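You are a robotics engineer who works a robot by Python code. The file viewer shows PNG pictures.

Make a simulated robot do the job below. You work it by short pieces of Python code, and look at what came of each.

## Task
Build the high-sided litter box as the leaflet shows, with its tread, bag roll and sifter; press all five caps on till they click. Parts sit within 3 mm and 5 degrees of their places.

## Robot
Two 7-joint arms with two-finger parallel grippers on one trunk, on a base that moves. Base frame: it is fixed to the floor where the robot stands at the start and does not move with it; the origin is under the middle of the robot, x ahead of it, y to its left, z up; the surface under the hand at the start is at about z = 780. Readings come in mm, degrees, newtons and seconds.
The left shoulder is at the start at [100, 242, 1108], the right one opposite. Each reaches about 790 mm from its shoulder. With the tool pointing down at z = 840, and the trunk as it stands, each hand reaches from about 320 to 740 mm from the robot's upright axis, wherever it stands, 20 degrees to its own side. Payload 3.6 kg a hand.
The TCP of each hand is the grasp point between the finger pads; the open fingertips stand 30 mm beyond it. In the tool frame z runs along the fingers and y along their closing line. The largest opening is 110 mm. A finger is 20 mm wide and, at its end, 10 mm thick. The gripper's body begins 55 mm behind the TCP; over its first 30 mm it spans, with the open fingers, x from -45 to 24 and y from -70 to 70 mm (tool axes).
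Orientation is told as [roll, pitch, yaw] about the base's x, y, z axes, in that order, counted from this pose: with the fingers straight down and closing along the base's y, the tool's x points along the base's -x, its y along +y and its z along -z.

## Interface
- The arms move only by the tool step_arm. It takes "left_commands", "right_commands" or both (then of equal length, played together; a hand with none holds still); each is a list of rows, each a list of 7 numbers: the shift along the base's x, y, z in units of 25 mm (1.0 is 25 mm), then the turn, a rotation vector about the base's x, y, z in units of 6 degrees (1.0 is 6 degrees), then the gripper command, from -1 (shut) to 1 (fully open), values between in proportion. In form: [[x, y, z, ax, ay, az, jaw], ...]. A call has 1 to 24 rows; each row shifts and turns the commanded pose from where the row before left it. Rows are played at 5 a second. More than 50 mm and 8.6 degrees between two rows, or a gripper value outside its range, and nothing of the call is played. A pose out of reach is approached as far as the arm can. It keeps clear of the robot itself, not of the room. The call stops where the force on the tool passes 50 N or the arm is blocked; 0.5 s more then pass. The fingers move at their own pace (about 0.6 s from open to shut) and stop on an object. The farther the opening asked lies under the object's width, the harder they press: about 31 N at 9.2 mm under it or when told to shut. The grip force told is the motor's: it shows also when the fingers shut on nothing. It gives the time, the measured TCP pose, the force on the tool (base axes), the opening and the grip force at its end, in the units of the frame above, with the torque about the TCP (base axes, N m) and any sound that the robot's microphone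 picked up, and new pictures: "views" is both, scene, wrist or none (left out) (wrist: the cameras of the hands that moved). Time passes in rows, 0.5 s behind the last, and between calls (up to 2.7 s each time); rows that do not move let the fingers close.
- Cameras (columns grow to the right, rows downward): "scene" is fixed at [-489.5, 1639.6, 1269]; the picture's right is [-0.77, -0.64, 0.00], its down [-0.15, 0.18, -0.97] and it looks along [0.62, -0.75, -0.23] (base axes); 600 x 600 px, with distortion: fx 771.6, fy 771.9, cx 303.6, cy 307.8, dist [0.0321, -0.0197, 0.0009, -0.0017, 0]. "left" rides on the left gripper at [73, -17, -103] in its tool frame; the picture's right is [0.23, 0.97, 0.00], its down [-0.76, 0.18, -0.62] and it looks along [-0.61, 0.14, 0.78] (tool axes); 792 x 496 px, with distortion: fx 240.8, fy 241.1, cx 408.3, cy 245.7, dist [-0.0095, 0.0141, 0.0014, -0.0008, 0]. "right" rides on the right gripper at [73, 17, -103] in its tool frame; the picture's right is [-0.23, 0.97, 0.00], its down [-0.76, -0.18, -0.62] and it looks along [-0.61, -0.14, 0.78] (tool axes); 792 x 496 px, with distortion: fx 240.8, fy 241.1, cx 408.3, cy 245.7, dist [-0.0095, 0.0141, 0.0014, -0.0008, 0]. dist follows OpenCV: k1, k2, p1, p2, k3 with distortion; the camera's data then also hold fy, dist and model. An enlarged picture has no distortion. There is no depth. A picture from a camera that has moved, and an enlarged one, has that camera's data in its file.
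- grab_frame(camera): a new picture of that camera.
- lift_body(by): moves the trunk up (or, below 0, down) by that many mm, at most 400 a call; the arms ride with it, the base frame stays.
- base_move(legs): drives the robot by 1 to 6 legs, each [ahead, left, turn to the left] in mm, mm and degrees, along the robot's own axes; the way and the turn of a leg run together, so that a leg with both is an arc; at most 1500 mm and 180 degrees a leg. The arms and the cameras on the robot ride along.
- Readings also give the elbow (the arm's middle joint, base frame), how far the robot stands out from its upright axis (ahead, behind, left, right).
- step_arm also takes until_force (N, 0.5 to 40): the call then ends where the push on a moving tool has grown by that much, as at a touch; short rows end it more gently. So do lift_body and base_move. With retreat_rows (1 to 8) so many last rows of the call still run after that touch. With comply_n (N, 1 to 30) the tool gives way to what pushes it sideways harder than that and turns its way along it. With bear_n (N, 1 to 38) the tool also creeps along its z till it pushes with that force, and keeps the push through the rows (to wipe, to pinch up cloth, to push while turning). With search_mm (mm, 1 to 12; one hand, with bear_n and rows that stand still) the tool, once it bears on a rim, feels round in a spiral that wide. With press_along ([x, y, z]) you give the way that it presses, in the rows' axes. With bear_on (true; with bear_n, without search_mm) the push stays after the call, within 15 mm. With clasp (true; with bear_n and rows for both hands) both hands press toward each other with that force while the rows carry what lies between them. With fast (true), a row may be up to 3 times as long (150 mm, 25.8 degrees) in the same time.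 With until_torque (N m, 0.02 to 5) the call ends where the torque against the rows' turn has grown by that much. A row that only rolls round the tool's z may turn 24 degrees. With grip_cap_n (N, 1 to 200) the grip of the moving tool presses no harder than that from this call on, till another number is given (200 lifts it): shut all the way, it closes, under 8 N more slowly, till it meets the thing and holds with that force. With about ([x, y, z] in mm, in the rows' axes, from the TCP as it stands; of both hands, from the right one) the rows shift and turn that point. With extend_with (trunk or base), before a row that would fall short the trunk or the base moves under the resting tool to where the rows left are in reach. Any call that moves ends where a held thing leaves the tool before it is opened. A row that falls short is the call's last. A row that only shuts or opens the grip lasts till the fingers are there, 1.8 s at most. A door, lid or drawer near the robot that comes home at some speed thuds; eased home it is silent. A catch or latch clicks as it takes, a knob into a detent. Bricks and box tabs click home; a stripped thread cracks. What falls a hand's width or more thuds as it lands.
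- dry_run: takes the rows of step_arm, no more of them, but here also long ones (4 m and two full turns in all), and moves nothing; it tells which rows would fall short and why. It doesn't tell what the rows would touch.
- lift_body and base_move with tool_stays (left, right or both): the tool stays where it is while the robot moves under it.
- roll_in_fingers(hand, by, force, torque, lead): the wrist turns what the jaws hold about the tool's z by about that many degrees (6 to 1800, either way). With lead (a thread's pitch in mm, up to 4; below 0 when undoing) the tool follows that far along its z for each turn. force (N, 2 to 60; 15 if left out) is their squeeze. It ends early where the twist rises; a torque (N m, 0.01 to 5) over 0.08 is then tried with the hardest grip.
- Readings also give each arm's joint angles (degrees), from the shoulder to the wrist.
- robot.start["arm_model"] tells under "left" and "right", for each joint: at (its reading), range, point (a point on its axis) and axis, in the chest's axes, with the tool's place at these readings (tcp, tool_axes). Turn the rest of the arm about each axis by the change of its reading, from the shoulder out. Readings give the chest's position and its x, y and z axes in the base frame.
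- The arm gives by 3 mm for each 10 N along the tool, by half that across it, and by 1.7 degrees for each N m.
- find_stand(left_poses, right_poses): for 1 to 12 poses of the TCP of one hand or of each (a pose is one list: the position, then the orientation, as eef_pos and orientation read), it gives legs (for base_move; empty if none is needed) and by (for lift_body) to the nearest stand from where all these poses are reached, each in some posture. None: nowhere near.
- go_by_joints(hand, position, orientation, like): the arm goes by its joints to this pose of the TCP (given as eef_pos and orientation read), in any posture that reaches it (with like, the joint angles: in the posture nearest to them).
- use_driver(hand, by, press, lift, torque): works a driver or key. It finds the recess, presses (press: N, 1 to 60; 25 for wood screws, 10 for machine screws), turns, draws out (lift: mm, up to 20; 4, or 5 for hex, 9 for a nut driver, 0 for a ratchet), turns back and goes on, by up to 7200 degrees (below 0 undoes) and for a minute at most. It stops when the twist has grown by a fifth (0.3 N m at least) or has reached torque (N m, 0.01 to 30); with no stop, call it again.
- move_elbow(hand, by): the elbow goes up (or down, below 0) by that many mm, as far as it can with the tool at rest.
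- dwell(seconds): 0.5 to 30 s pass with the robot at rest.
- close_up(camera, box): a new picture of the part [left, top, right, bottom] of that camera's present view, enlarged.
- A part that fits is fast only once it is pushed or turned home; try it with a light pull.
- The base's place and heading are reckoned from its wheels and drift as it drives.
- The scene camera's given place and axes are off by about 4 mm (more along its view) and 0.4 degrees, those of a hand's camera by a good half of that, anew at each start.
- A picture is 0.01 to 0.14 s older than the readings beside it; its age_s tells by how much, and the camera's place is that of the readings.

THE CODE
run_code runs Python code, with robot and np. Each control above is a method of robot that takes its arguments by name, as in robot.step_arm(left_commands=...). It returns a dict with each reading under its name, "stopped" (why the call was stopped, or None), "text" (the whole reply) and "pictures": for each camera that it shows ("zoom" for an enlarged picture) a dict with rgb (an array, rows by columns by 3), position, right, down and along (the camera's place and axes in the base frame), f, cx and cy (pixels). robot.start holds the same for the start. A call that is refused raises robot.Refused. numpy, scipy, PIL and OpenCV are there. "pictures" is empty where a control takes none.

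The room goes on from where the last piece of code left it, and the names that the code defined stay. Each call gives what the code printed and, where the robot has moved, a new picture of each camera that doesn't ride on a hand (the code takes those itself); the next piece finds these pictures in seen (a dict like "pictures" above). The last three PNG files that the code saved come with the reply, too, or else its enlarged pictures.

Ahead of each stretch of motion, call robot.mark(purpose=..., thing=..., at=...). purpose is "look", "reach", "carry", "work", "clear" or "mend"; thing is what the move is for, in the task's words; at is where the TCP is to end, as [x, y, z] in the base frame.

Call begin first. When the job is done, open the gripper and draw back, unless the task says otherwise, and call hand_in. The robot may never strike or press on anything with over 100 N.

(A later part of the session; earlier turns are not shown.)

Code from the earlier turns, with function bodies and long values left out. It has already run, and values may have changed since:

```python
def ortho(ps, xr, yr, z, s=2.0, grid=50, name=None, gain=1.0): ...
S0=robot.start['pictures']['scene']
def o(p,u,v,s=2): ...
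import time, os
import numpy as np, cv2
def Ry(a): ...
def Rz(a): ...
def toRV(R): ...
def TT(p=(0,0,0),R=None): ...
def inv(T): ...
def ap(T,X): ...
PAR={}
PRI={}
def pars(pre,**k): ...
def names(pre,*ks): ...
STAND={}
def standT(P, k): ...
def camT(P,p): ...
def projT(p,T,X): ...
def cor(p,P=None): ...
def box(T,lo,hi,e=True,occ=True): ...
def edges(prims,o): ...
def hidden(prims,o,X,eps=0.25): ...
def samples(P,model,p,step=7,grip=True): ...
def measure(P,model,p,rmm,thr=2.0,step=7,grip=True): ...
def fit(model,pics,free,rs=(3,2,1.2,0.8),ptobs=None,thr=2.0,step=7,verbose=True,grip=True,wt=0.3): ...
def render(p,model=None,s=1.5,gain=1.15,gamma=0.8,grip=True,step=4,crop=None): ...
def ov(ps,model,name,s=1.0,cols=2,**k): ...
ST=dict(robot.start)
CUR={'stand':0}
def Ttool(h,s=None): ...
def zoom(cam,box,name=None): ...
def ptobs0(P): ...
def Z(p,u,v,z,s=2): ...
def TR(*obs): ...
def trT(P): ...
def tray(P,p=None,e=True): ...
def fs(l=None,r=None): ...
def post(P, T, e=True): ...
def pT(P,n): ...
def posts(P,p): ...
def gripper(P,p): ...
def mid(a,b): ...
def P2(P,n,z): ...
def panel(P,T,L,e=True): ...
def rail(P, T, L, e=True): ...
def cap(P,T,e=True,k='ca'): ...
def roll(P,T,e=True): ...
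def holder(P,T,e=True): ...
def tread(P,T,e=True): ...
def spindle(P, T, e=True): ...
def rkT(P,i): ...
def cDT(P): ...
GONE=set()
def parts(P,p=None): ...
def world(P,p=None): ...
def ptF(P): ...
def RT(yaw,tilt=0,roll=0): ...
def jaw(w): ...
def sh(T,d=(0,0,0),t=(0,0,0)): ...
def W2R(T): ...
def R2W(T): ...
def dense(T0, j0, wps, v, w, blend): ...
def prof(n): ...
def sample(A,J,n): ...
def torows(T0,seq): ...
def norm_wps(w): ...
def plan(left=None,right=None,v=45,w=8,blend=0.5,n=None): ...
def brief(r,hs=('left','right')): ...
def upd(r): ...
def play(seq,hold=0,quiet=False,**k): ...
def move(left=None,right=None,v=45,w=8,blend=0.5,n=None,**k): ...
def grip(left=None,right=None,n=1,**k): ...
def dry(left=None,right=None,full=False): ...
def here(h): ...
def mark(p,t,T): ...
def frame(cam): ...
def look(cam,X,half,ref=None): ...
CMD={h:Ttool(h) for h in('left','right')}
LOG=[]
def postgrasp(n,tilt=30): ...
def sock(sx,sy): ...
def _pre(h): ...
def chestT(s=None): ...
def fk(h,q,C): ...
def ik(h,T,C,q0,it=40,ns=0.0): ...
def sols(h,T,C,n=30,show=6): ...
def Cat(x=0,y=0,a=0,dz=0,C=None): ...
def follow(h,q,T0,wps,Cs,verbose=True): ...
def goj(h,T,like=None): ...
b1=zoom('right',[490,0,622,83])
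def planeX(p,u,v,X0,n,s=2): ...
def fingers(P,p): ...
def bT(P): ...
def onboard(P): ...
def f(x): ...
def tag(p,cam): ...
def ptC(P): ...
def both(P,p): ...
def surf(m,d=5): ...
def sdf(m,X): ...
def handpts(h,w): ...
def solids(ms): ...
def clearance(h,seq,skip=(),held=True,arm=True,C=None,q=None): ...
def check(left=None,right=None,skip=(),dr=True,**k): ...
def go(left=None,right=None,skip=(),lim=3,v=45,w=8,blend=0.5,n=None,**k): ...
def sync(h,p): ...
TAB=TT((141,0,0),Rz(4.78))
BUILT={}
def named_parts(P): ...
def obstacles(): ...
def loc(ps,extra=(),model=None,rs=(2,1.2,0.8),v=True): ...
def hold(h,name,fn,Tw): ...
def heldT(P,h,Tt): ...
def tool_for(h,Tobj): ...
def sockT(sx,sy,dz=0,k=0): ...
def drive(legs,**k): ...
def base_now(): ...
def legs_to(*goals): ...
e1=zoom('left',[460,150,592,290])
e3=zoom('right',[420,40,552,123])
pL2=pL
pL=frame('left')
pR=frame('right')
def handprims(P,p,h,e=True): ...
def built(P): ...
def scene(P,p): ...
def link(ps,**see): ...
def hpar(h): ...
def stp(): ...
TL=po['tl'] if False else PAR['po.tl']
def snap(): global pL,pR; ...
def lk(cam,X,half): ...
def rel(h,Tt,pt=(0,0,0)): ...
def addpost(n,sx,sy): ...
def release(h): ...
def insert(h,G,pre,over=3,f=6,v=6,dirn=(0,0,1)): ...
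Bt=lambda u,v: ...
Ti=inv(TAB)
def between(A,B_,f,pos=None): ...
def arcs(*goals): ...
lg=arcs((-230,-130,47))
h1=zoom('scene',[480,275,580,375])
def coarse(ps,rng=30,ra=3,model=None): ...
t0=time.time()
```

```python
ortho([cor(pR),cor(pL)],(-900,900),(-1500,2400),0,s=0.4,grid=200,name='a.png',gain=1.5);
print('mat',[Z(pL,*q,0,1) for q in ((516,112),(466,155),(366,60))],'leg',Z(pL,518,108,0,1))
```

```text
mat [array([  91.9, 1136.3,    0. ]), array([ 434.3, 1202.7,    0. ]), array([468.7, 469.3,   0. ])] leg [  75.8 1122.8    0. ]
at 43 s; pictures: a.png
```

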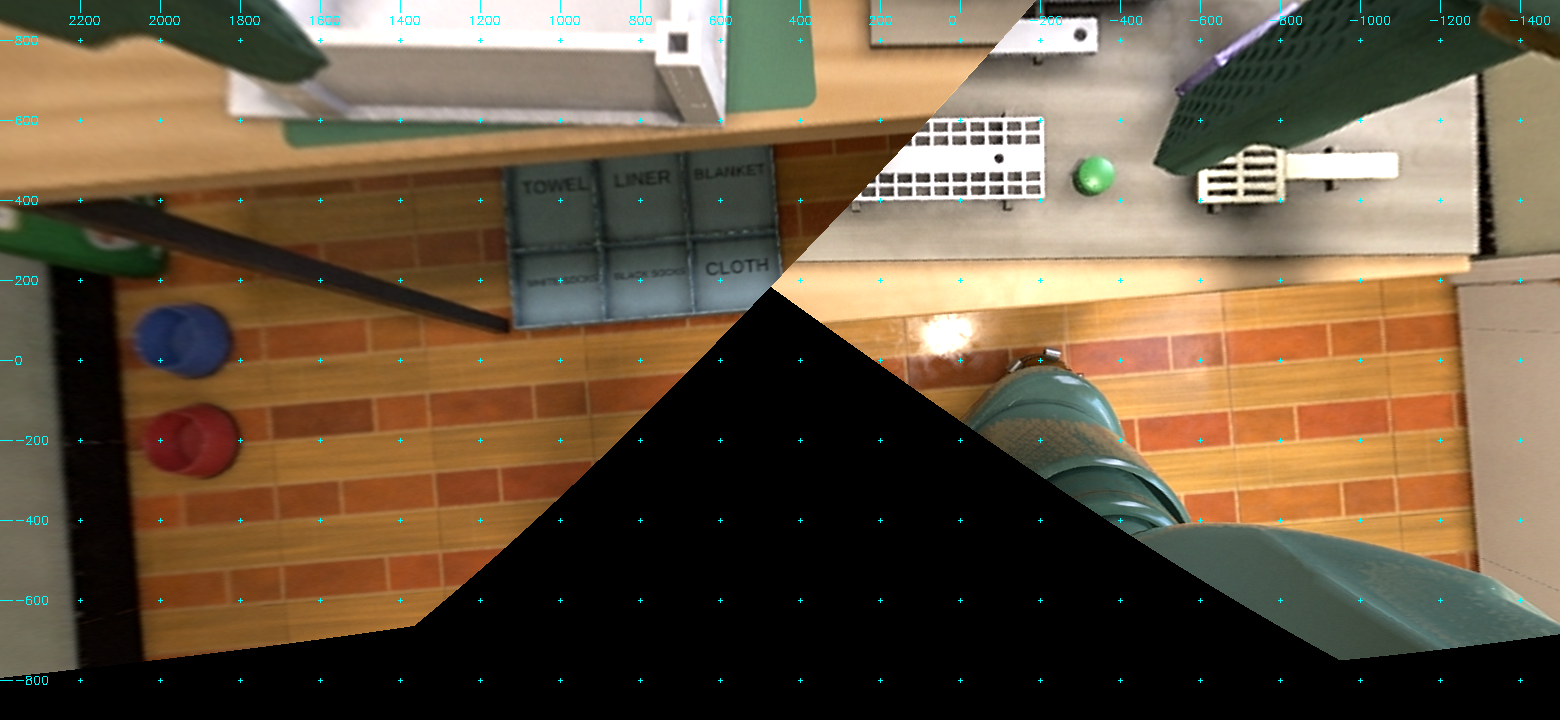

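```python
def tb(u,v,a): p=ap(TAB,(u,v,0));return (p[0],p[1],a+4.78)
lg=arcs(tb(-280,-780,90),tb(740,-780,90));print(np.round(lg,1))
drive(lg);print(ap(Ti,base_now()[:3,3]))
snap();coarse([pL,pR],45,3)
fit(scene,[pR,pL],stp(),rs=(3,2),step=9);print(ap(Ti,base_now()[:3,3]))
ov([pL,pR],scene,'a.png',1.0)
```

```text
[[ -595.3  -391.8    47.8]
 [    0.  -1020.      0. ]]
t 52.2 stop None
 L pos [653.9, -201.9, 1152.0] ori [-0.1, -24.5, 85.5] F [-1.4, -0.5, -0.1] M [-0.01, -0.03, -0.02] open 59.5 grip 0.1 elbow [441, -410, 1171]
 R pos [1019.9, -145.0, 1150.3] ori [-0.1, -0.2, 30.7] F [0.1, 0.3, -0.4] M [0.02, 0.01, 0.02] open 60.0 grip 0.1 elbow [1284, -246, 1276]
  cut short: leg 1
 base [956.3, -628.4, 100.1] stands out [527.0, 324.0, 543.0, 455.0]
[ 747.61 -712.62    0.  ]
 coarse [11.45 27.   -9.   -1.2 ] median 5.44
 coarse [ 11.65  27.   -10.    -0.8 ] median 10.52
  st3.x 5.39(0.61), st3.y -35.93(0.53), st3.a -1.86(0.06)
  med|res| mm: ['0.94/775/866']
[ 762.48 -730.41    0.  ]
at 52 s; pictures: scene, a.png
```

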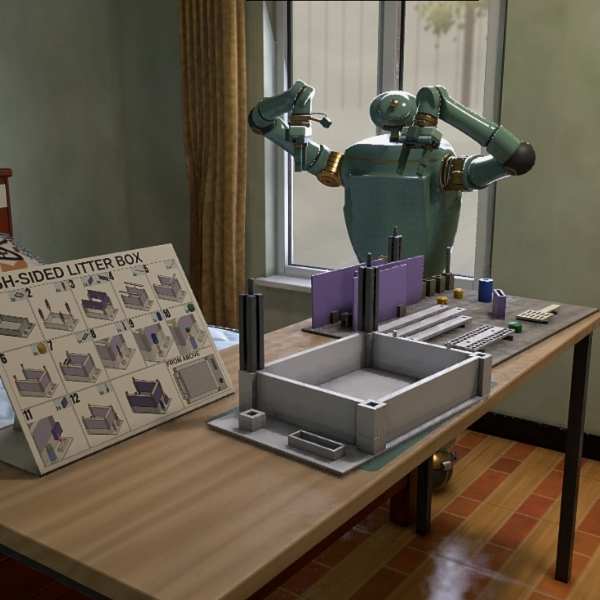

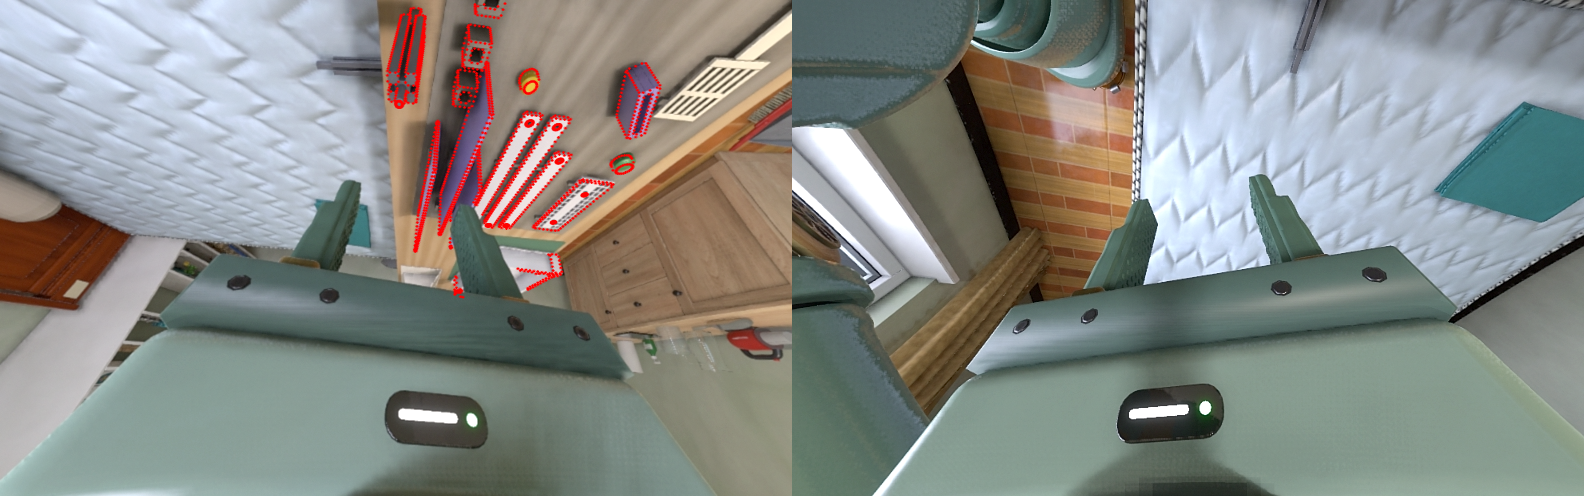

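```python
pars('pb',x=905,y=18,z=537,a=8,p=(0,3),r=(0,3))
def pbT(P): return TT((P['pb.x'],P['pb.y'],P['pb.z']),Rz(P['pb.a'])@Ry(-90+P['pb.p'])@Rz(P['pb.r']))
tabm=[box(TAB,(0,-392,745),(591,1400,779.5),e=False)]
def bedm(P,p): return post(P,pbT(P))+tabm+(scene(P,p) if p['cam']=='left' else [])
c_=ap(pbT(PAR),(0,0,50));i1=lk('left',c_,90);i2=lk('right',c_+[30,0,0],90);i3=zoom('left',[370,0,680,260]);link([i3],left=pL,right=pR)
fit(scene,[i3,pL],stp(),rs=(2,1.2),step=9)
fit(bedm,[i1,i2,b1,e3],names('pb'),rs=(8,5,3,1.5,1))
ov([i1,i2],bedm,'a.png',1.0)
Bn=base_now();print(ap(inv(Bn),c_))
```

```text
st3.x 5.23(0.29), st3.y -36.51(0.27), st3.a -1.89(0.03)
  med|res| mm: ['0.35/1139/1346', '0.89/764/865']
  pb.x 905.69(0.10), pb.y 18.92(0.15), pb.z 538.57(0.34), pb.a 7.25(0.19), pb.p 1.07(0.42), pb.r -1.94(0.31)
  med|res| mm: ['0.26/805/846', '0.20/344/350', '0.15/32/140', '0.53/57/62']
[684.17   8.46 537.  ]
at 52 s; pictures: a.png
```

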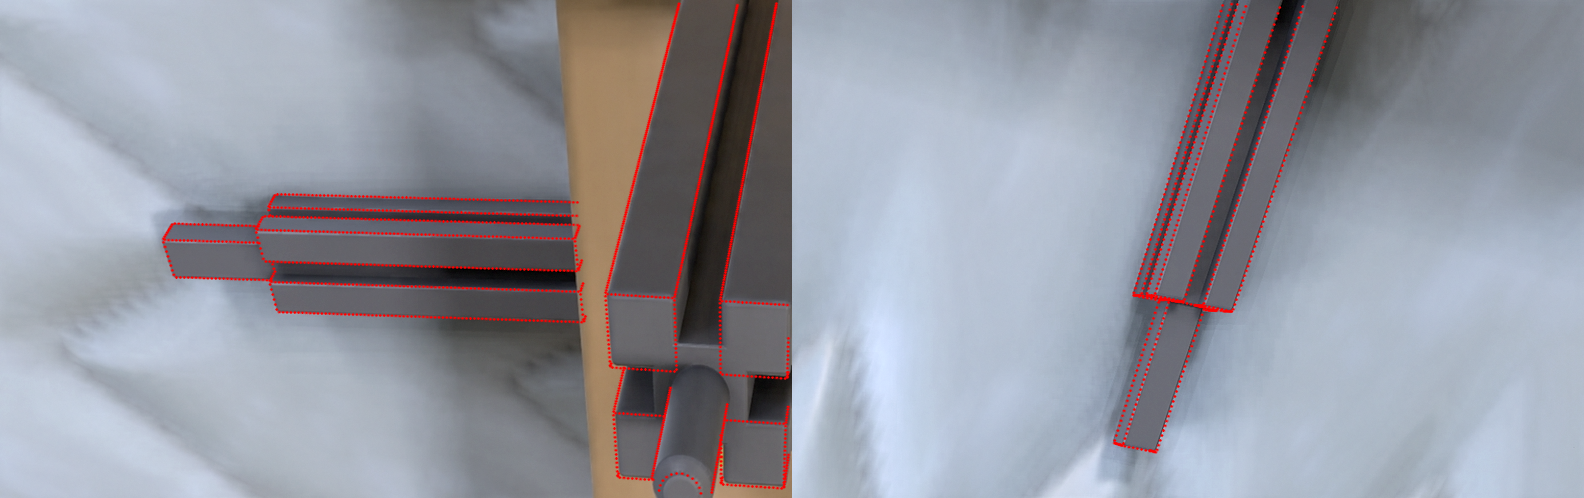

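```python
def obstacles():
    P=PAR;d=named_parts(P)
    d['tray']=tray(P,e=False)+[box(trT(P),(-141,-181,780),(141,253,786))]
    d['board']=[box(bT(P)@TAB,(5,-375,779),(495,300,786.8))]
    d['table']=[box(TAB,(0,-392,745),(592,1200,779.5))]
    d['leaflet']=[box(TAB@TT((405,0,779),Ry(30)),(0,640,0),(15,1080,320)),box(TAB,(410,640,779),(560,1080,860))]
    d['bed']=[box(TAB,(560,-385,0),(2600,1200,523)),box(TAB,(530,-445,0),(596,1200,650))]; d['wall']=[box(TAB,(-1500,-1400,0),(3000,-1220,2500)),box(TAB,(600,-1220,480),(1800,-1160,540))]
    if 'pb' not in GONE: d['pb']=post(P,pbT(P))
    for k,f in BUILT.items(): d[k]=f(P)
    return [(n,m) for n,ms in d.items() for m in solids(ms)]
print('leaflet check',[ap(Ti,x).round() for x in (Z(S0,41,475,780,1),Z(S0,234,392,780,1))],ap(Ti,TR(o(S0,171,244,1),o(pL2,107,150,1))[0]))
sync('left',pL);sync('right',pR)
cb=ap(pbT(PAR),(0,0,52));Gb=TT((cb[0],cb[1],523.6+33),RT(PAR['pb.a'],0))
mark('mend','fallen corner post',Gb)
EL=Bn@TT((440,80,1190),RT(-10,25));ER=TT(ap(Bn,(500,-170,1120)),Gb[:3,:3])
go(left=[EL],right=[ER])
def lift(by,**k):
    r=robot.lift_body(by=float(by),**k);upd(r)
    for h in CMD: CMD[h]=Ttool(h)
    brief(r);print(' chest',ap(inv(base_now()),R2W(chestT())[:3,3]).round(),'pitch',np.degrees(np.arcsin(chestT()[2,0])).round(1),ST['trunk travel left (down, up)'],ST['stands out']);return r
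lift(-200)
```

```text
leaflet check [array([ 388., 1073.,  780.]), array([388., 654., 780.])] [998.99 -33.36 889.2 ]
 clear left (5 rows):  | q [144, 30, -85, 109, 145, -114, 110] margin 19
 clear right (5 rows):  | q [137, 35, -100, 93, -103, 122, -73] margin 30
t 53.6 stop None
 L pos [797.8, -211.8, 1191.7] ori [0.2, -25.0, 90.3] F [0.5, 0.5, -0.1] M [-0.01, 0.05, 0.02] open 59.5 grip 0.1 elbow [536, -351, 1254]
 R pos [1034.6, -107.6, 1120.2] ori [-0.4, 0.1, 9.1] F [-0.3, -0.1, 0.0] M [0.02, 0.02, -0.02] open 60.0 grip 0.1 elbow [1288, -236, 1251]
  left joints allow a turn about the tool's z of: [320.0, -80.0] | right joints allow a turn about the tool's z of: [270.0, -100.0]
t 56.6 stop None
 L pos [798.2, -210.3, 993.6] ori [0.2, -25.0, 90.2] F [-0.4, 0.6, -1.3] M [0.02, 0.02, 0.0] open 59.5 grip 0.0 elbow [518, -336, 1118]
 R pos [1035.4, -107.5, 921.1] ori [-0.3, 0.0, 9.0] F [-0.1, 0.5, -0.2] M [-0.02, -0.01, -0.02] open 60.0 grip 0.0 elbow [1310, -157, 1035]
 chest [175.   1. 909.] pitch -29.0 [-24.0, 740.0] [557.0, 324.0, 443.0, 493.0]
at 57 s; pictures: scene
```

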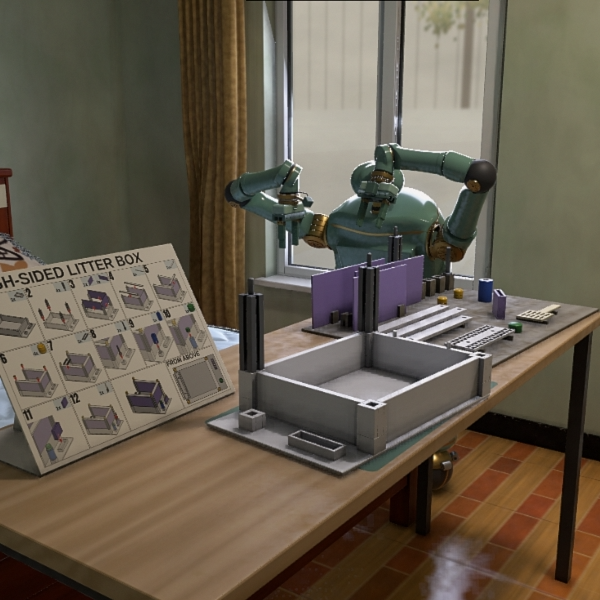

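```python
print('leaflet top',ap(Ti,planeX(S0,171,244,ap(TAB,(0,654,0)),TAB[:3,1],1)).round())
Pb=sh(Gb,(0,0,70))
seq,d,ok=check(right=[sh(Gb,(50,-20,260)),(Pb,56),Gb],skip=('pb',))
if ok and d>1:
    go(right=[sh(Gb,(50,-20,260)),sh(Pb,(0,0,40)),(Pb,56)])
    snap();i1=lk('right',cb,100)
    def bedm(P,p): return post(P,pbT(P))+tabm
    for n in names('pb','x','y','z'): PRI[n]=(PAR[n],1.5)
    pars('pb',p=(0,0.5),r=(0,0.5))
    fit(bedm,[i1],names('pb'),rs=(4,2,1));ov([i1,pR],bedm,'a.png',1.0)
```

```text
leaflet top [ 535.  654. 1042.]
 clear right (13 rows): finger-bed 4@12, body-table 16@10, body-bed 20@12 | q [107, -5, -104, 46, -115, 87, -63] margin 18
 clear right (11 rows): body-table 12@10, finger-pb 44@10 | q [115, -1, -102, 54, -114, 93, -62] margin 21
t 59.3 stop None
 R pos [828.0, 47.3, 625.5] ori [0.2, 0.1, 9.4] F [1.2, 0.3, -0.4] M [0.01, 0.01, -0.01] open 56.0 grip 0.0 elbow [1074, -100, 869]
  right joints allow a turn about the tool's z of: [250.0, -110.0]
  pb.x 906.03(0.22), pb.y 18.93(0.12), pb.z 537.64(0.53), pb.a 6.62(0.08), pb.p 0.02(0.40), pb.r 0.34(0.30)
  med|res| mm: ['0.18/396/403']
at 59 s; pictures: scene, a.png
```

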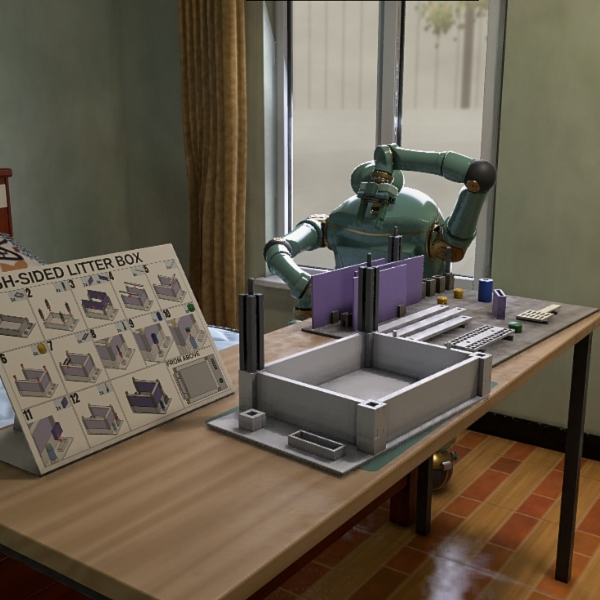

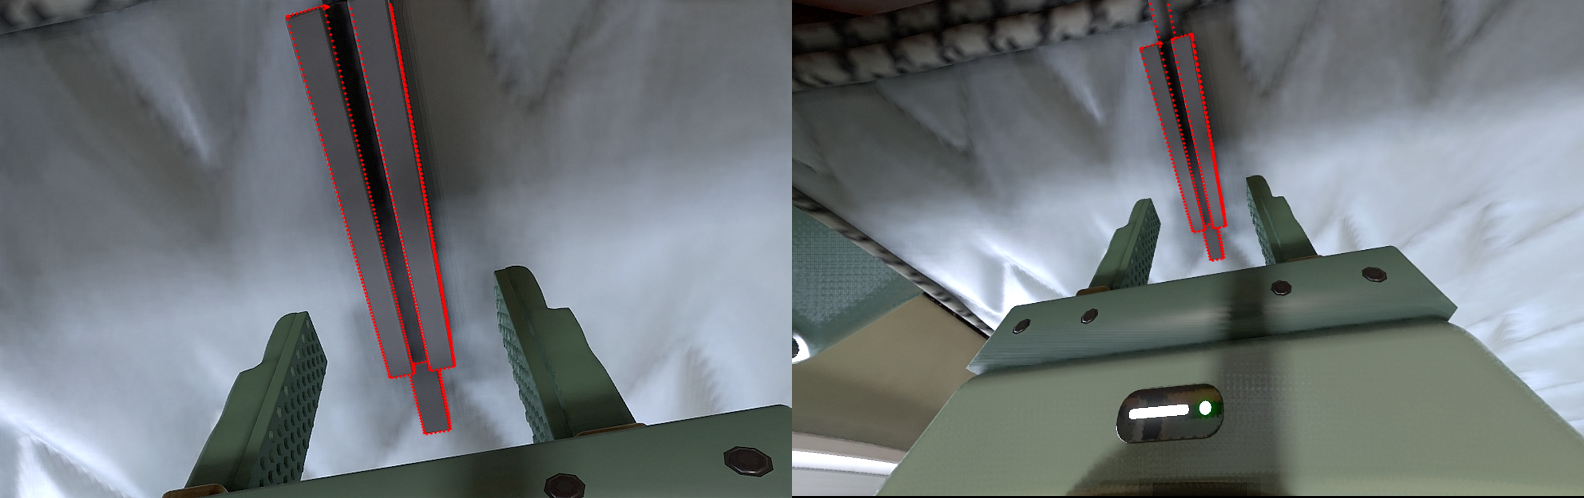

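```python
sync('right',pR)
cb=ap(pbT(PAR),(0,0,52));Gb=TT((cb[0],cb[1],PAR['pb.z']-15+34),RT(PAR['pb.a'],0))
go(right=[sh(Gb,(0,0,15)),(Gb,48)],skip=('pb',),lim=1,v=25)
r=grip(right=0,n=3)
if 27<r['right_opening']<32:
    hold('right','pb',post,pbT(PAR))
    Bn=base_now();ER=TT(ap(Bn,(520,-150,900)),Gb[:3,:3])
    go(right=[sh(Gb,(8,0,50)),sh(Gb,(70,-20,170)),ER],lim=2)
    lift(200)
```

```text
clear right (5 rows): finger-bed 4@4, body-bed 20@4, body-table 20@0 | q [107, -4, -103, 46, -115, 87, -62] margin 19
t 60.7 stop None
 R pos [827.0, 40.5, 555.4] ori [0.0, -0.2, 8.6] F [-0.8, 0.2, -0.5] M [0.0, 0.0, 0.0] open 47.6 grip 0.0 elbow [1061, -112, 825]
  right joints allow a turn about the tool's z of: [240.0, -110.0]
t 61.7 stop None
 R pos [826.7, 40.4, 555.5] ori [0.0, -0.3, 8.6] F [-1.5, 0.4, -0.3] M [0.02, 0.01, -0.01] open 29.4 grip 31.1 elbow [1059, -111, 829]
  right joints allow a turn about the tool's z of: [240.0, -110.0]
 clear right (11 rows): held-bed 11@0, finger-bed 15@0, body-bed 29@0, body-table 30@1 | q [147, 39, -88, 111, -106, 125, -57] margin 21
t 64.4 stop None
 R pos [1009.7, -92.8, 897.4] ori [0.0, -0.3, 8.7] F [-0.3, -0.2, -1.3] M [0.02, 0.0, -0.02] open 29.4 grip 30.9 elbow [1288, -144, 1030]
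  right joints allow a turn about the tool's z of: [250.0, -110.0]
t 67.4 stop None
 L pos [799.0, -207.5, 1189.1] ori [0.0, -25.2, 90.2] F [-0.1, -0.5, 0.2] M [0.02, -0.01, 0.01] open 59.5 grip 0.0 elbow [542, -422, 1330]
 R pos [1010.5, -94.5, 1098.9] ori [0.1, 0.1, 8.5] F [0.2, -0.4, -1.4] M [-0.01, 0.02, -0.01] open 29.4 grip 31.0 elbow [1267, -226, 1248]
 chest [  81.   -1. 1109.] pitch -13.1 [-224.0, 540.0] [574.0, 324.0, 432.0, 447.0]
at 67 s; pictures: scene
```

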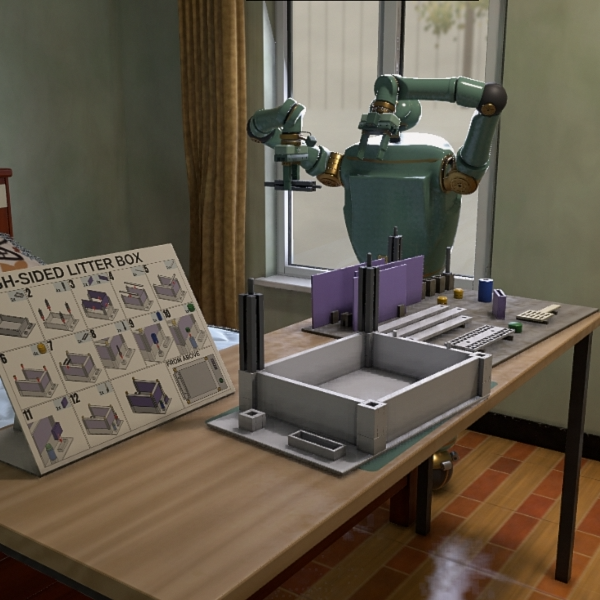

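```python
Bn=base_now()
GL=TT((PAR['p2.x'],PAR['p2.y'],931),RT(PAR['p2.a']+90,28));PL=sh(GL,t=(0,0,-100))
Rq=RT(89,90,180)
ER=Bn@TT((447,-167,1090),Rq)
mark('reach','corner post',GL)
seq,d,ok=check(left=[sh(PL,(20,-10,60)),(PL,60)],right=[ER])
if ok and d>5:
    play(seq);snap()
    i1=lk('left',(PAR['p2.x'],PAR['p2.y'],880),130)
    loc([i1,pL],(),scene);print(ST['right_joint angles'])
    j1=zoom('right',[300,20,560,290]);link([j1],left=pL,right=pR);fit(scene,[j1],hpar('right'),rs=(2,1))
    ov([i1,j1],scene,'a.png',1.0)
```

```text
clear left (13 rows): finger-p2 39@12 | q [122, 55, -93, 135, 112, -103, 110] margin 9
 clear right (13 rows):  | q [70, 70, -54, 117, -30, 55, -93] margin 27
t 70.5 stop None
 L pos [685.4, -211.0, 1018.5] ori [0.3, -27.7, 97.0] F [0.8, -0.4, 0.8] M [0.02, -0.03, 0.0] open 59.5 grip 0.0 elbow [439, -434, 1209]
 R pos [1042.5, -159.0, 1090.4] ori [-41.9, 89.5, -33.1] F [0.7, -0.6, 0.0] M [-0.02, 0.01, -0.01] open 29.4 grip 30.5 elbow [1441, -328, 1056]
  left joints allow a turn about the tool's z of: [290.0, -70.0] | right joints allow a turn about the tool's z of: [300.0, -100.0]
  k23.x 0.12(0.22), k23.y -1.05(0.12), k23.z 0.06(0.26), k23.rx 0.01(0.04), k23.ry 0.06(0.04), k23.rz -0.03(0.03)
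  med|res| mm: ['0.31/1035/1204', '0.56/803/914']
[73.4, 71.6, -57.8, 117.3, -28.3, 54.4, -93.6]
  hright.x -0.06(0.17), hright.y -0.31(0.15), hright.z 0.18(0.71), hright.rx 0.10(0.35), hright.ry 0.72(0.76), hright.rz 0.16(0.14)
  med|res| mm: ['0.34/679/1002']
at 70 s; pictures: scene, a.png
```

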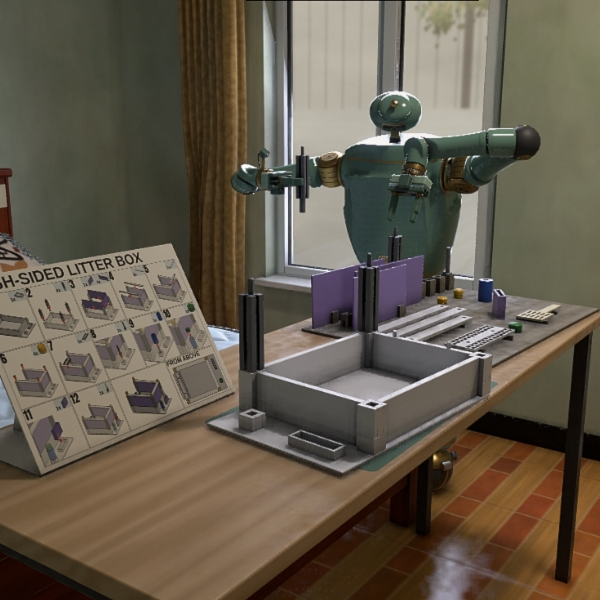

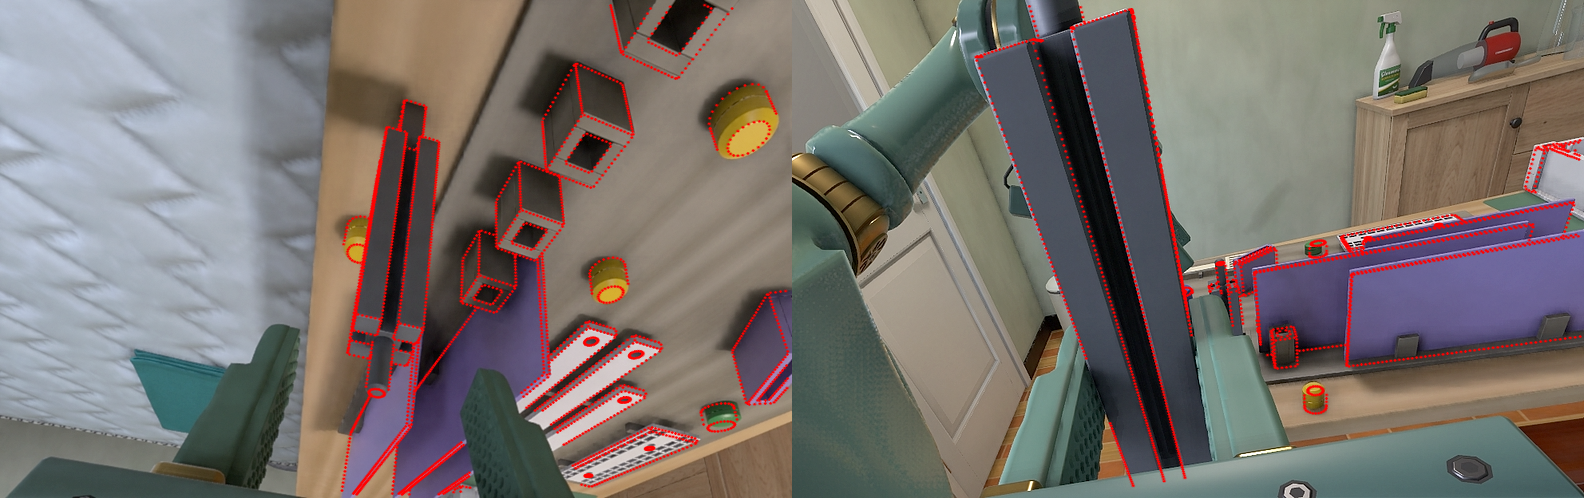

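```python
go(left=[sh(GL,t=(0,0,-20)),(GL,44)],skip=('p2',),v=35)
r=grip(left=0,n=3)
assert 27<r['left_opening']<32
hold('left','p2',post,pT(PAR,'p2'))
EL=Bn@TT((454,165,1150),RT(-1,28))
mark('carry','corner post',TT(sock(-1,1)+[0,0,108]))
go(left=[sh(GL,(0,0,80)),EL])
lg=arcs(tb(-280,-740,90),(-290,-100,45),(-330,580,0));print(np.round(lg,1))
drive(lg);print(base_now()[:3,3])
snap();coarse([pL,pR],60,4.2)
fit(scene,[pR,pL],stp(),rs=(3,2),step=9);print(base_now()[:3,3])
ov([pL,pR],scene,'a.png',1.0)
```

```text
clear left (5 rows):  | q [112, 51, -101, 127, 91, -90, 104] margin 10
t 71.8 stop None
 L pos [675.4, -162.1, 933.2] ori [-0.2, -27.7, 96.8] F [0.2, -0.3, 0.5] M [0.0, 0.0, -0.01] open 43.7 grip 0.0 elbow [444, -400, 1158]
  left joints allow a turn about the tool's z of: [270.0, -70.0]
t 72.8 stop None
 L pos [675.1, -162.0, 933.5] ori [-0.1, -28.0, 96.6] F [0.1, 0.4, 1.5] M [0.04, -0.02, 0.02] open 29.7 grip 31.2 elbow [444, -400, 1158]
  left joints allow a turn about the tool's z of: [270.0, -70.0]
 clear left (7 rows): held-table 11@0, held-board 29@0, held-rack 57@0 | q [144, 45, -92, 121, 137, -111, 111] margin 17
t 74.7 stop None
 L pos [715.2, -212.7, 1152.8] ori [-0.3, -28.0, 98.9] F [1.1, -1.3, -0.5] M [0.02, -0.02, 0.0] open 29.7 grip 31.4 elbow [478, -446, 1287]
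  left joints allow a turn about the tool's z of: [320.0, -80.0]
[[  22.2 1041.9   -3.4]
 [ 564.6  441.6  -49.8]
 [ 229.1  660.4  -45. ]]
t 91.0 stop None
 L pos [120.5, 731.1, 1152.8] ori [-0.1, -28.1, -1.0] F [0.3, -0.2, -0.5] M [0.02, 0.0, 0.01] open 29.7 grip 30.6 elbow [-70, 1004, 1290]
 R pos [117.3, 399.4, 1090.4] ori [-34.0, 89.5, -125.0] F [-0.1, 0.2, -0.4] M [0.0, 0.0, 0.0] open 29.4 grip 31.1 elbow [-117, 38, 1059]
  cut short: leg 2
 base [-331.5, 563.9, 0.2] stands out [504.0, 315.0, 505.0, 602.0]
[-286.2   569.25    0.  ]
 coarse [18.36 -9.   12.   -0.6 ] median 8.75
 coarse [ 19.56 -11.    11.    -0.4 ] median 16.63
  st4.x 36.31(0.24), st4.y 23.23(0.59), st4.a -2.48(0.05)
  med|res| mm: ['0.49/391/412', '0.98/668/702']
[-295.19  587.13    0.  ]
at 91 s; pictures: scene, a.png
```

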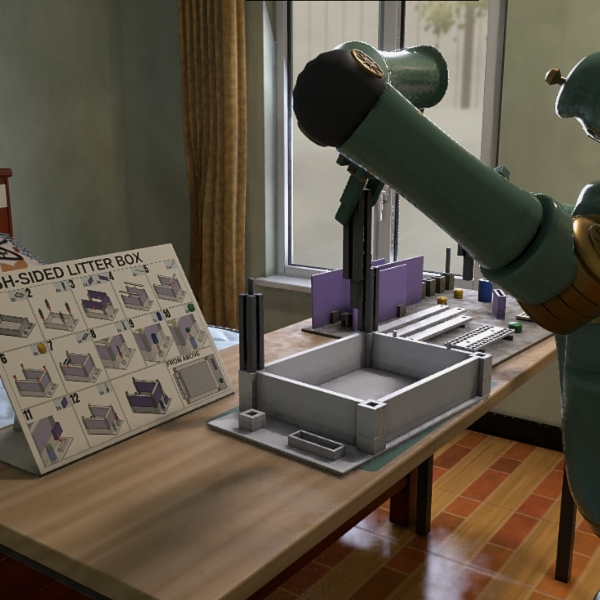

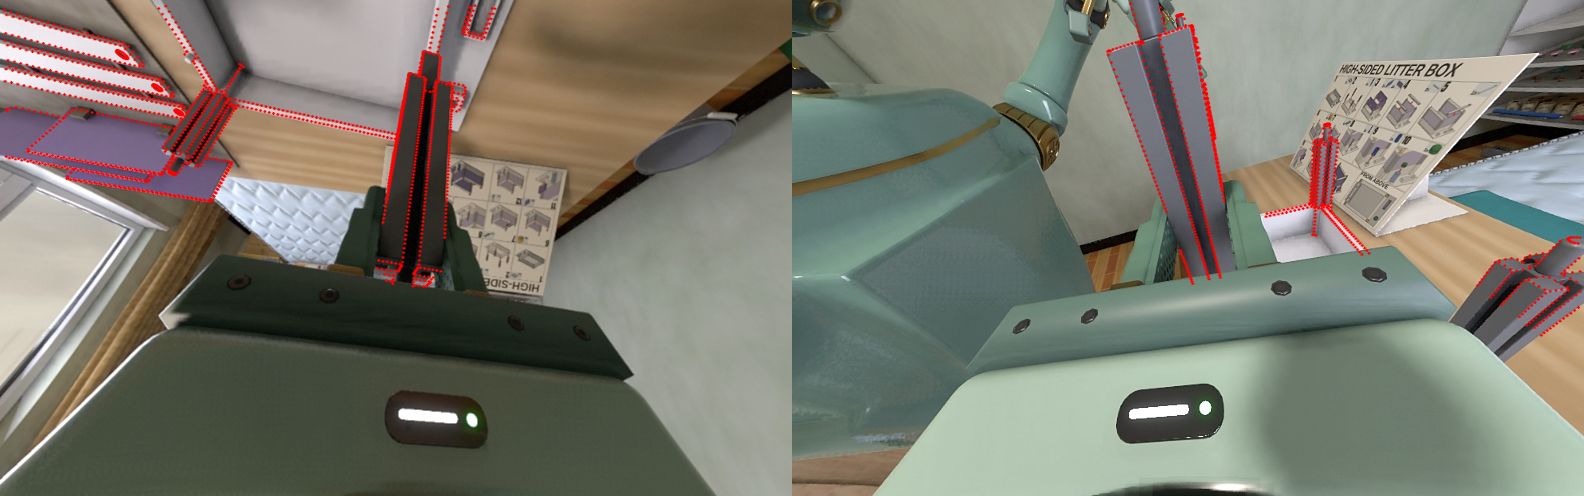

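```python
l1=zoom('left',[130,0,520,290]);link([l1],left=pL,right=pR)
loc([l1,pR],stp()+hpar('left'),scene,v=False)
def bestk(h,fn):
    return min(range(4),key=lambda k:np.linalg.norm(toRV(tool_for(h,fn(k))[:3,:3]@here(h)[:3,:3].T)))
kL=bestk('left',lambda k:sockT(-1,1,0,k));kR=bestk('right',lambda k:sockT(-1,-1,0,k))
HL=tool_for('left',sockT(-1,1,TL+6,kL));HR=tool_for('right',sockT(-1,-1,TL+6,kR))
go(left=[sh(HL,(0,0,45)),HL],right=[sh(HR,(0,0,45)),HR],v=35)
snap()
sA=lk('scene',sock(-1,1)+[0,0,35],60);sB=lk('scene',sock(-1,-1)+[0,0,45],80);l1=lk('left',sock(-1,1)+[0,0,10],40);l2=zoom('left',[150,0,560,290]);r1_=zoom('right',[300,0,700,290]);link([l2,r1_],left=pL,right=pR)
ov([sA,sB,l1,l2],scene,'a.png',1.0)
```

```text
clear left (6 rows): held-tray 6@5 | q [131, 50, -99, 143, 114, -102, 125] margin 1
 clear right (6 rows): held-tray 6@5 | q [53, 71, -59, 115, -29, 59, -118] margin 26
t 93.3 stop None
 L pos [79.3, 737.8, 1017.3] ori [-0.1, -28.2, -0.1] F [-0.6, -0.5, -0.4] M [0.02, 0.05, 0.0] open 29.7 grip 30.7 elbow [-48, 1018, 1242]
 R pos [88.2, 390.8, 962.0] ori [2.8, 89.4, -86.4] F [0.5, 0.0, -0.1] M [-0.04, 0.0, -0.06] open 29.4 grip 30.6 elbow [-137, 35, 1022]
  left joints allow a turn about the tool's z of: [330.0, -50.0] | right joints allow a turn about the tool's z of: [320.0, -80.0]
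at 93 s; pictures: scene, a.png
```

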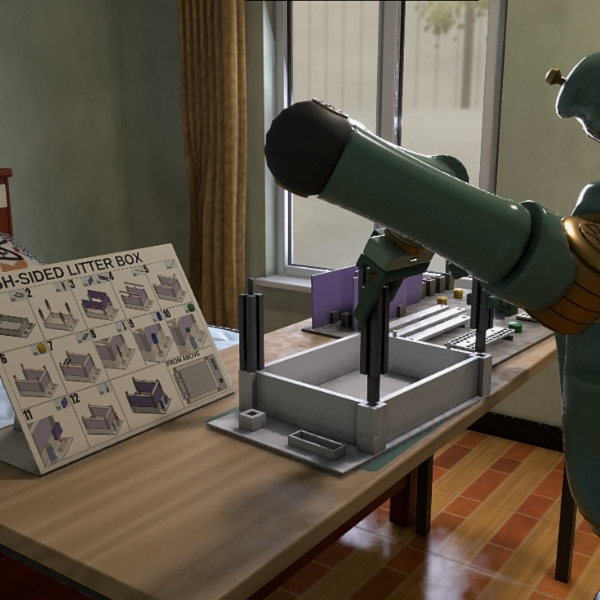

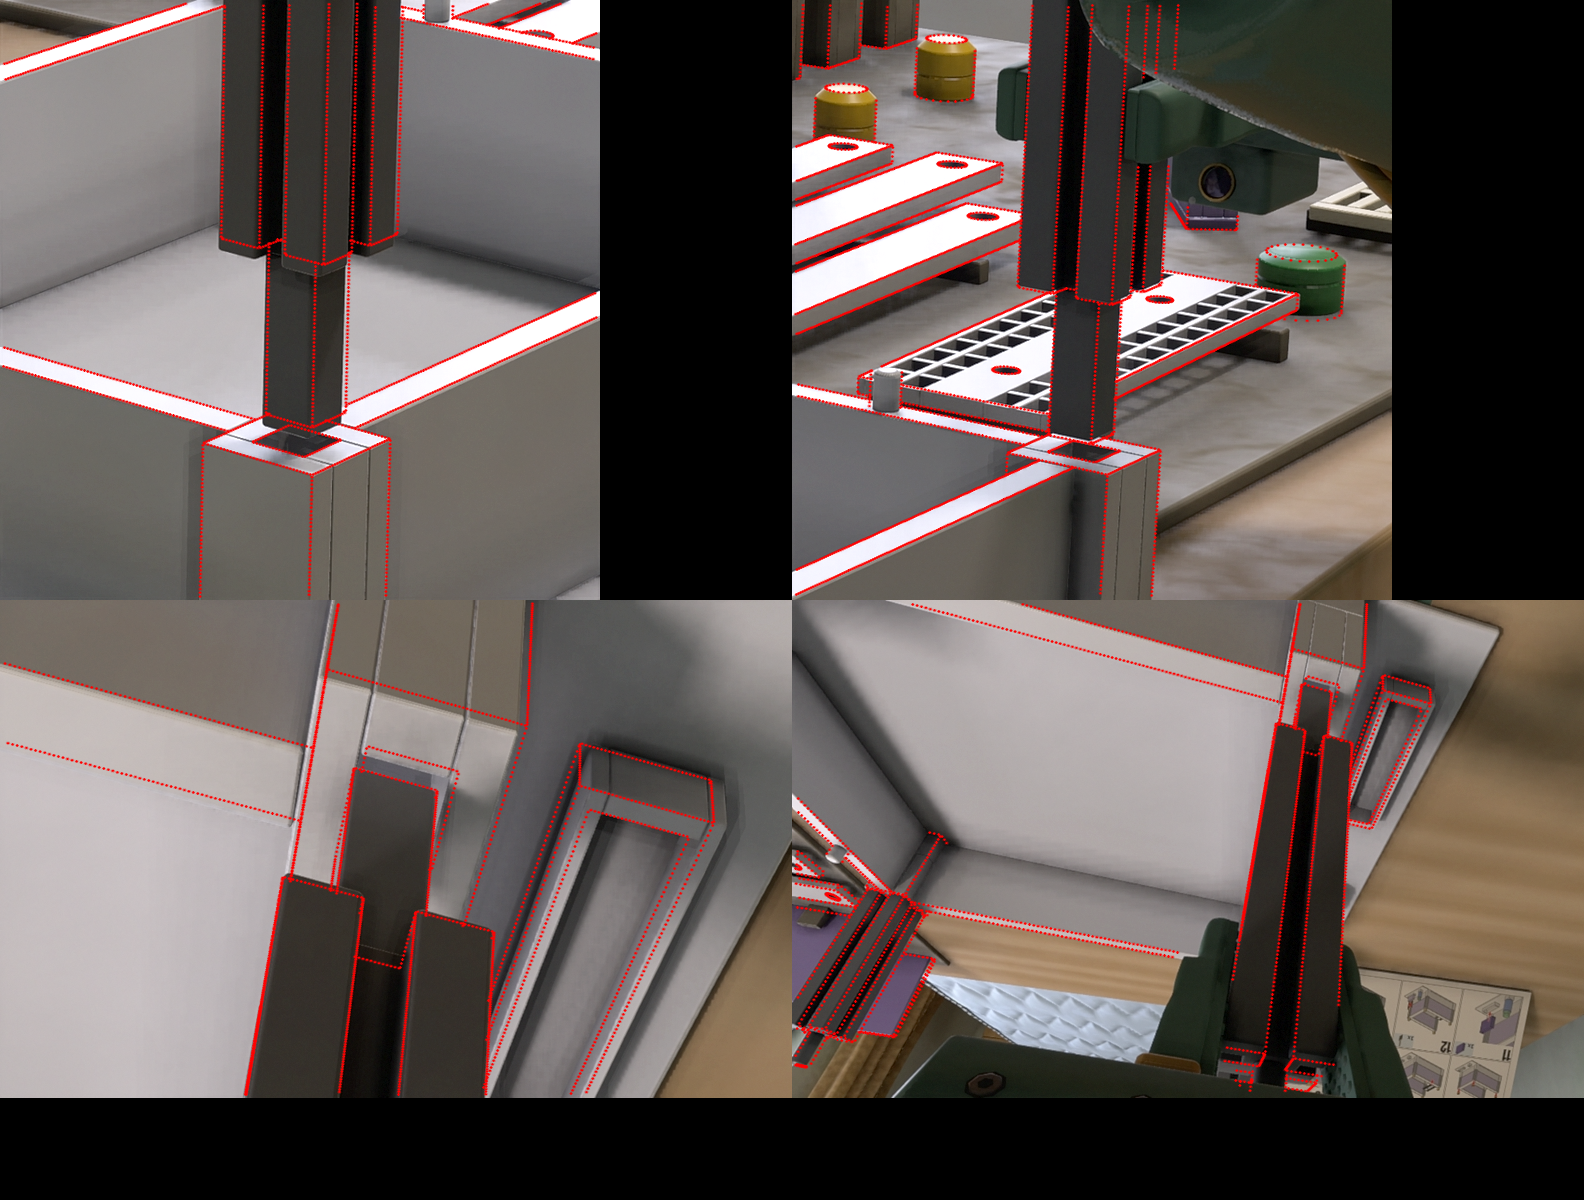

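```python
def widen(ids,s=1.0,sr=0.15):
    for k in ids:
        for j in('x','y','z'):PRI[k+'.'+j]=(0,s)
        for j in('rx','ry','rz'):PRI[k+'.'+j]=(0,sr)
widen([pL['pid'],pR['pid']])
r2_=lk('right',sock(1,1)+[0,0,50],120);r3_=zoom('right',[600,200,792,400]);link([r3_],left=pL,right=pR)
PS=[sA,sB,l1,l2,r1_,r2_]
loc(PS,stp()+hpar('left')+hpar('right')+names('tr','hx','hy','hl','hw','hH','ht'),scene,rs=(3,2,1.2,0.8,0.5))
rel('left',sockT(-1,1,0,kL),(0,0,-TL));rel('right',sockT(-1,-1,0,kR),(0,0,-TL))
ov([l1,r1_,sA,sB],scene,'a.png',1.0)
```

```text
k27.x 0.95(0.69), k27.y 1.09(0.73), k27.z -0.17(0.43), k27.rx 0.07(0.07), k27.ry -0.05(0.06), k27.rz -0.06(0.09), k28.x 0.04(0.30), k28.y 0.90(0.77), k28.z -1.11(0.73), k28.rx -0.14(0.10), k28.ry -0.12(0.05), k28.rz 0.00(0.04), st4.x 35.83(0.73), st4.y 20.86(1.09), st4.a -2.11(0.10), hleft.x 0.50(0.23), hleft.y 0.12(0.11), hleft.z 2.40(0.31), hleft.rx -0.23(0.11), hleft.ry -0.01(0.13), hleft.rz -0.88(0.21), hright.x -0.53(0.17), hright.y -0.08(0.14), hright.z -2.30(0.61), hright.rx -0.03(0.30), hright.ry 0.59(0.38), hright.rz 0.01(0.14), tr.hx -64.44(0.58), tr.hy 217.66(0.19), tr.hl 88.89(0.98), tr.hw 28.99(0.25), tr.hH 802.16(0.57), tr.ht 3.50(0.18)
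  med|res| mm: ['0.08/749/761', '0.09/1356/1421', '0.11/682/747', '0.20/819/901', '0.15/608/623', '0.12/421/464']
left point off [ 1.17 -0.47  4.06] rot [ 0.23 -0.31 -0.39]
right point off [1.94 2.46 4.94] rot [ 0.03 -0.12 -0.1 ]
at 93 s; pictures: a.png
```

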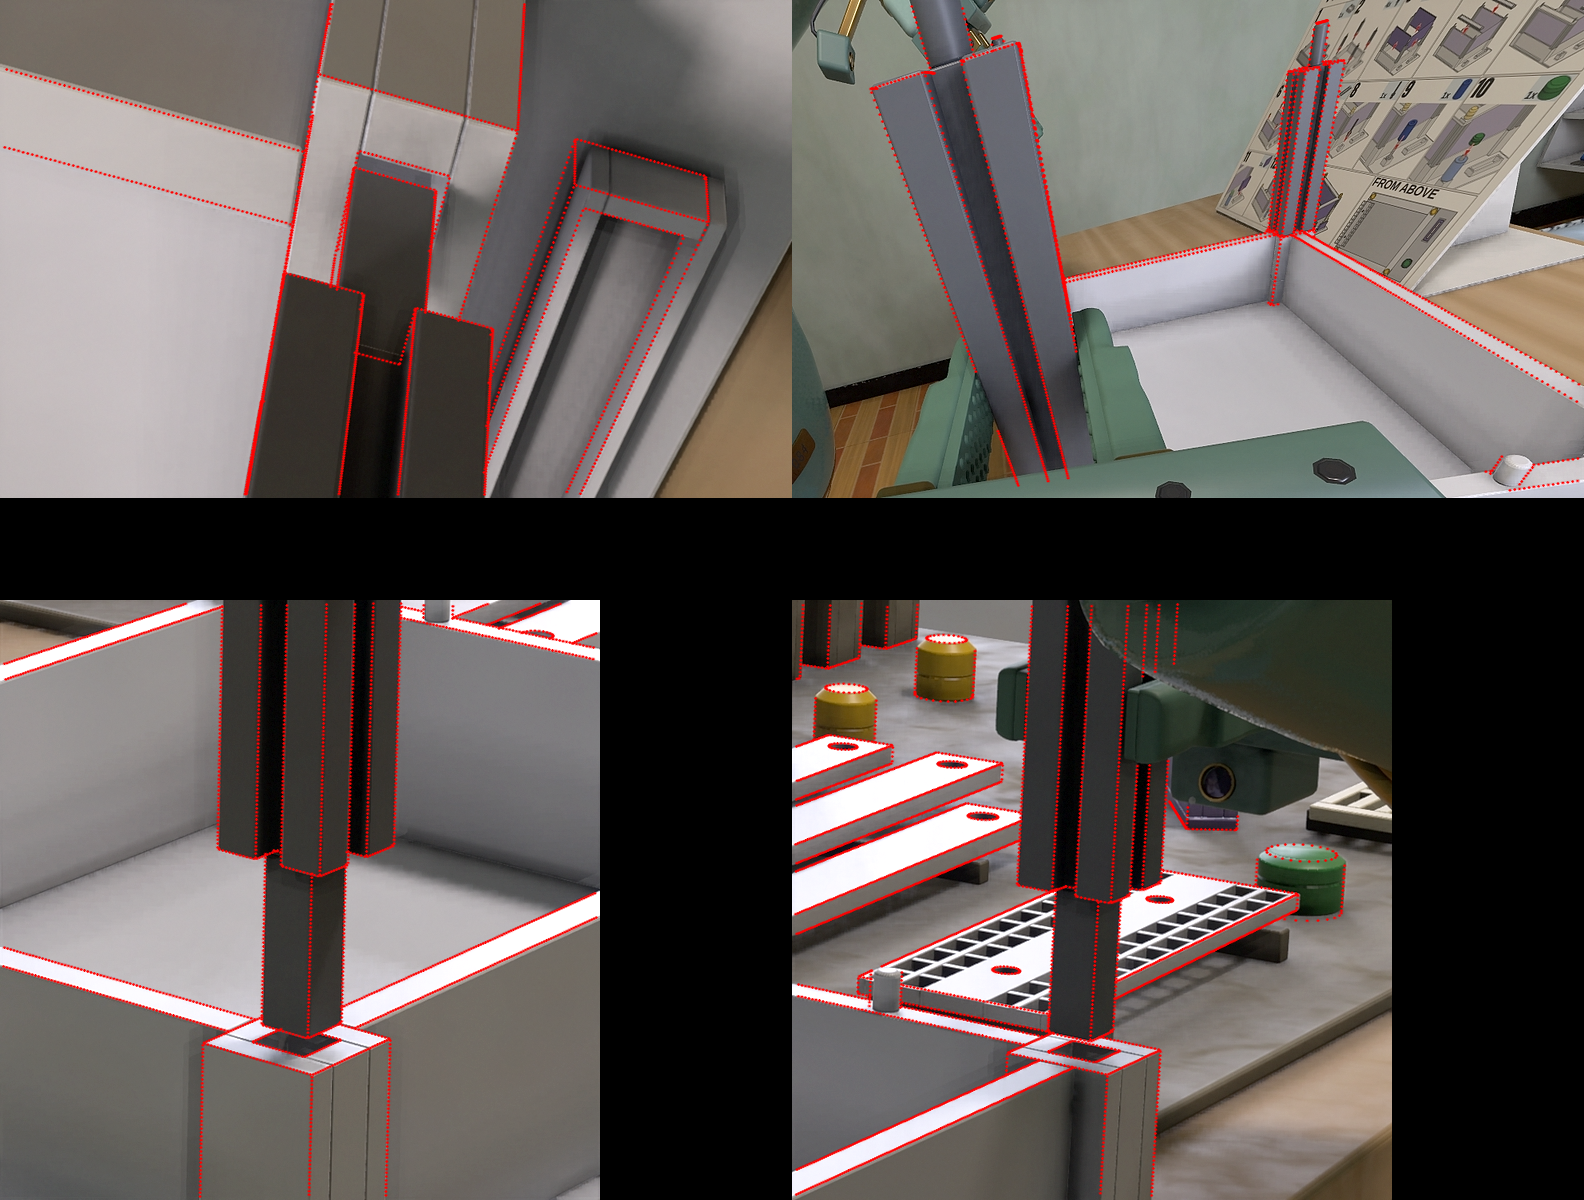

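```python
G=tool_for('left',sockT(-1,1,0,kL))
seq,d,ok=check(left=[G],skip=('tray',));assert ok
mark('carry','corner post',G)
r=insert('left',G,TL+3)
```

```text
clear left (2 rows): held-table 37@1 | q [130, 48, -109, 144, 101, -95, 128] margin 0
 dry: left hand would fall short: row 2 (row 2: joint 4 at its end (1 is at the shoulder); short by 25.0 mm and 0.0 degrees; the last pose is in reach with the trunk moved by 50.0 mm; with extend_with the robot looks for a place from which the rows are in reach)
Traceback (most recent call last):
  File "code62", line 3, in <module>
    seq,d,ok=check(left=[G],skip=('tray',));assert ok
                                                   ^^
AssertionError
at 93 s; pictures: scene
```

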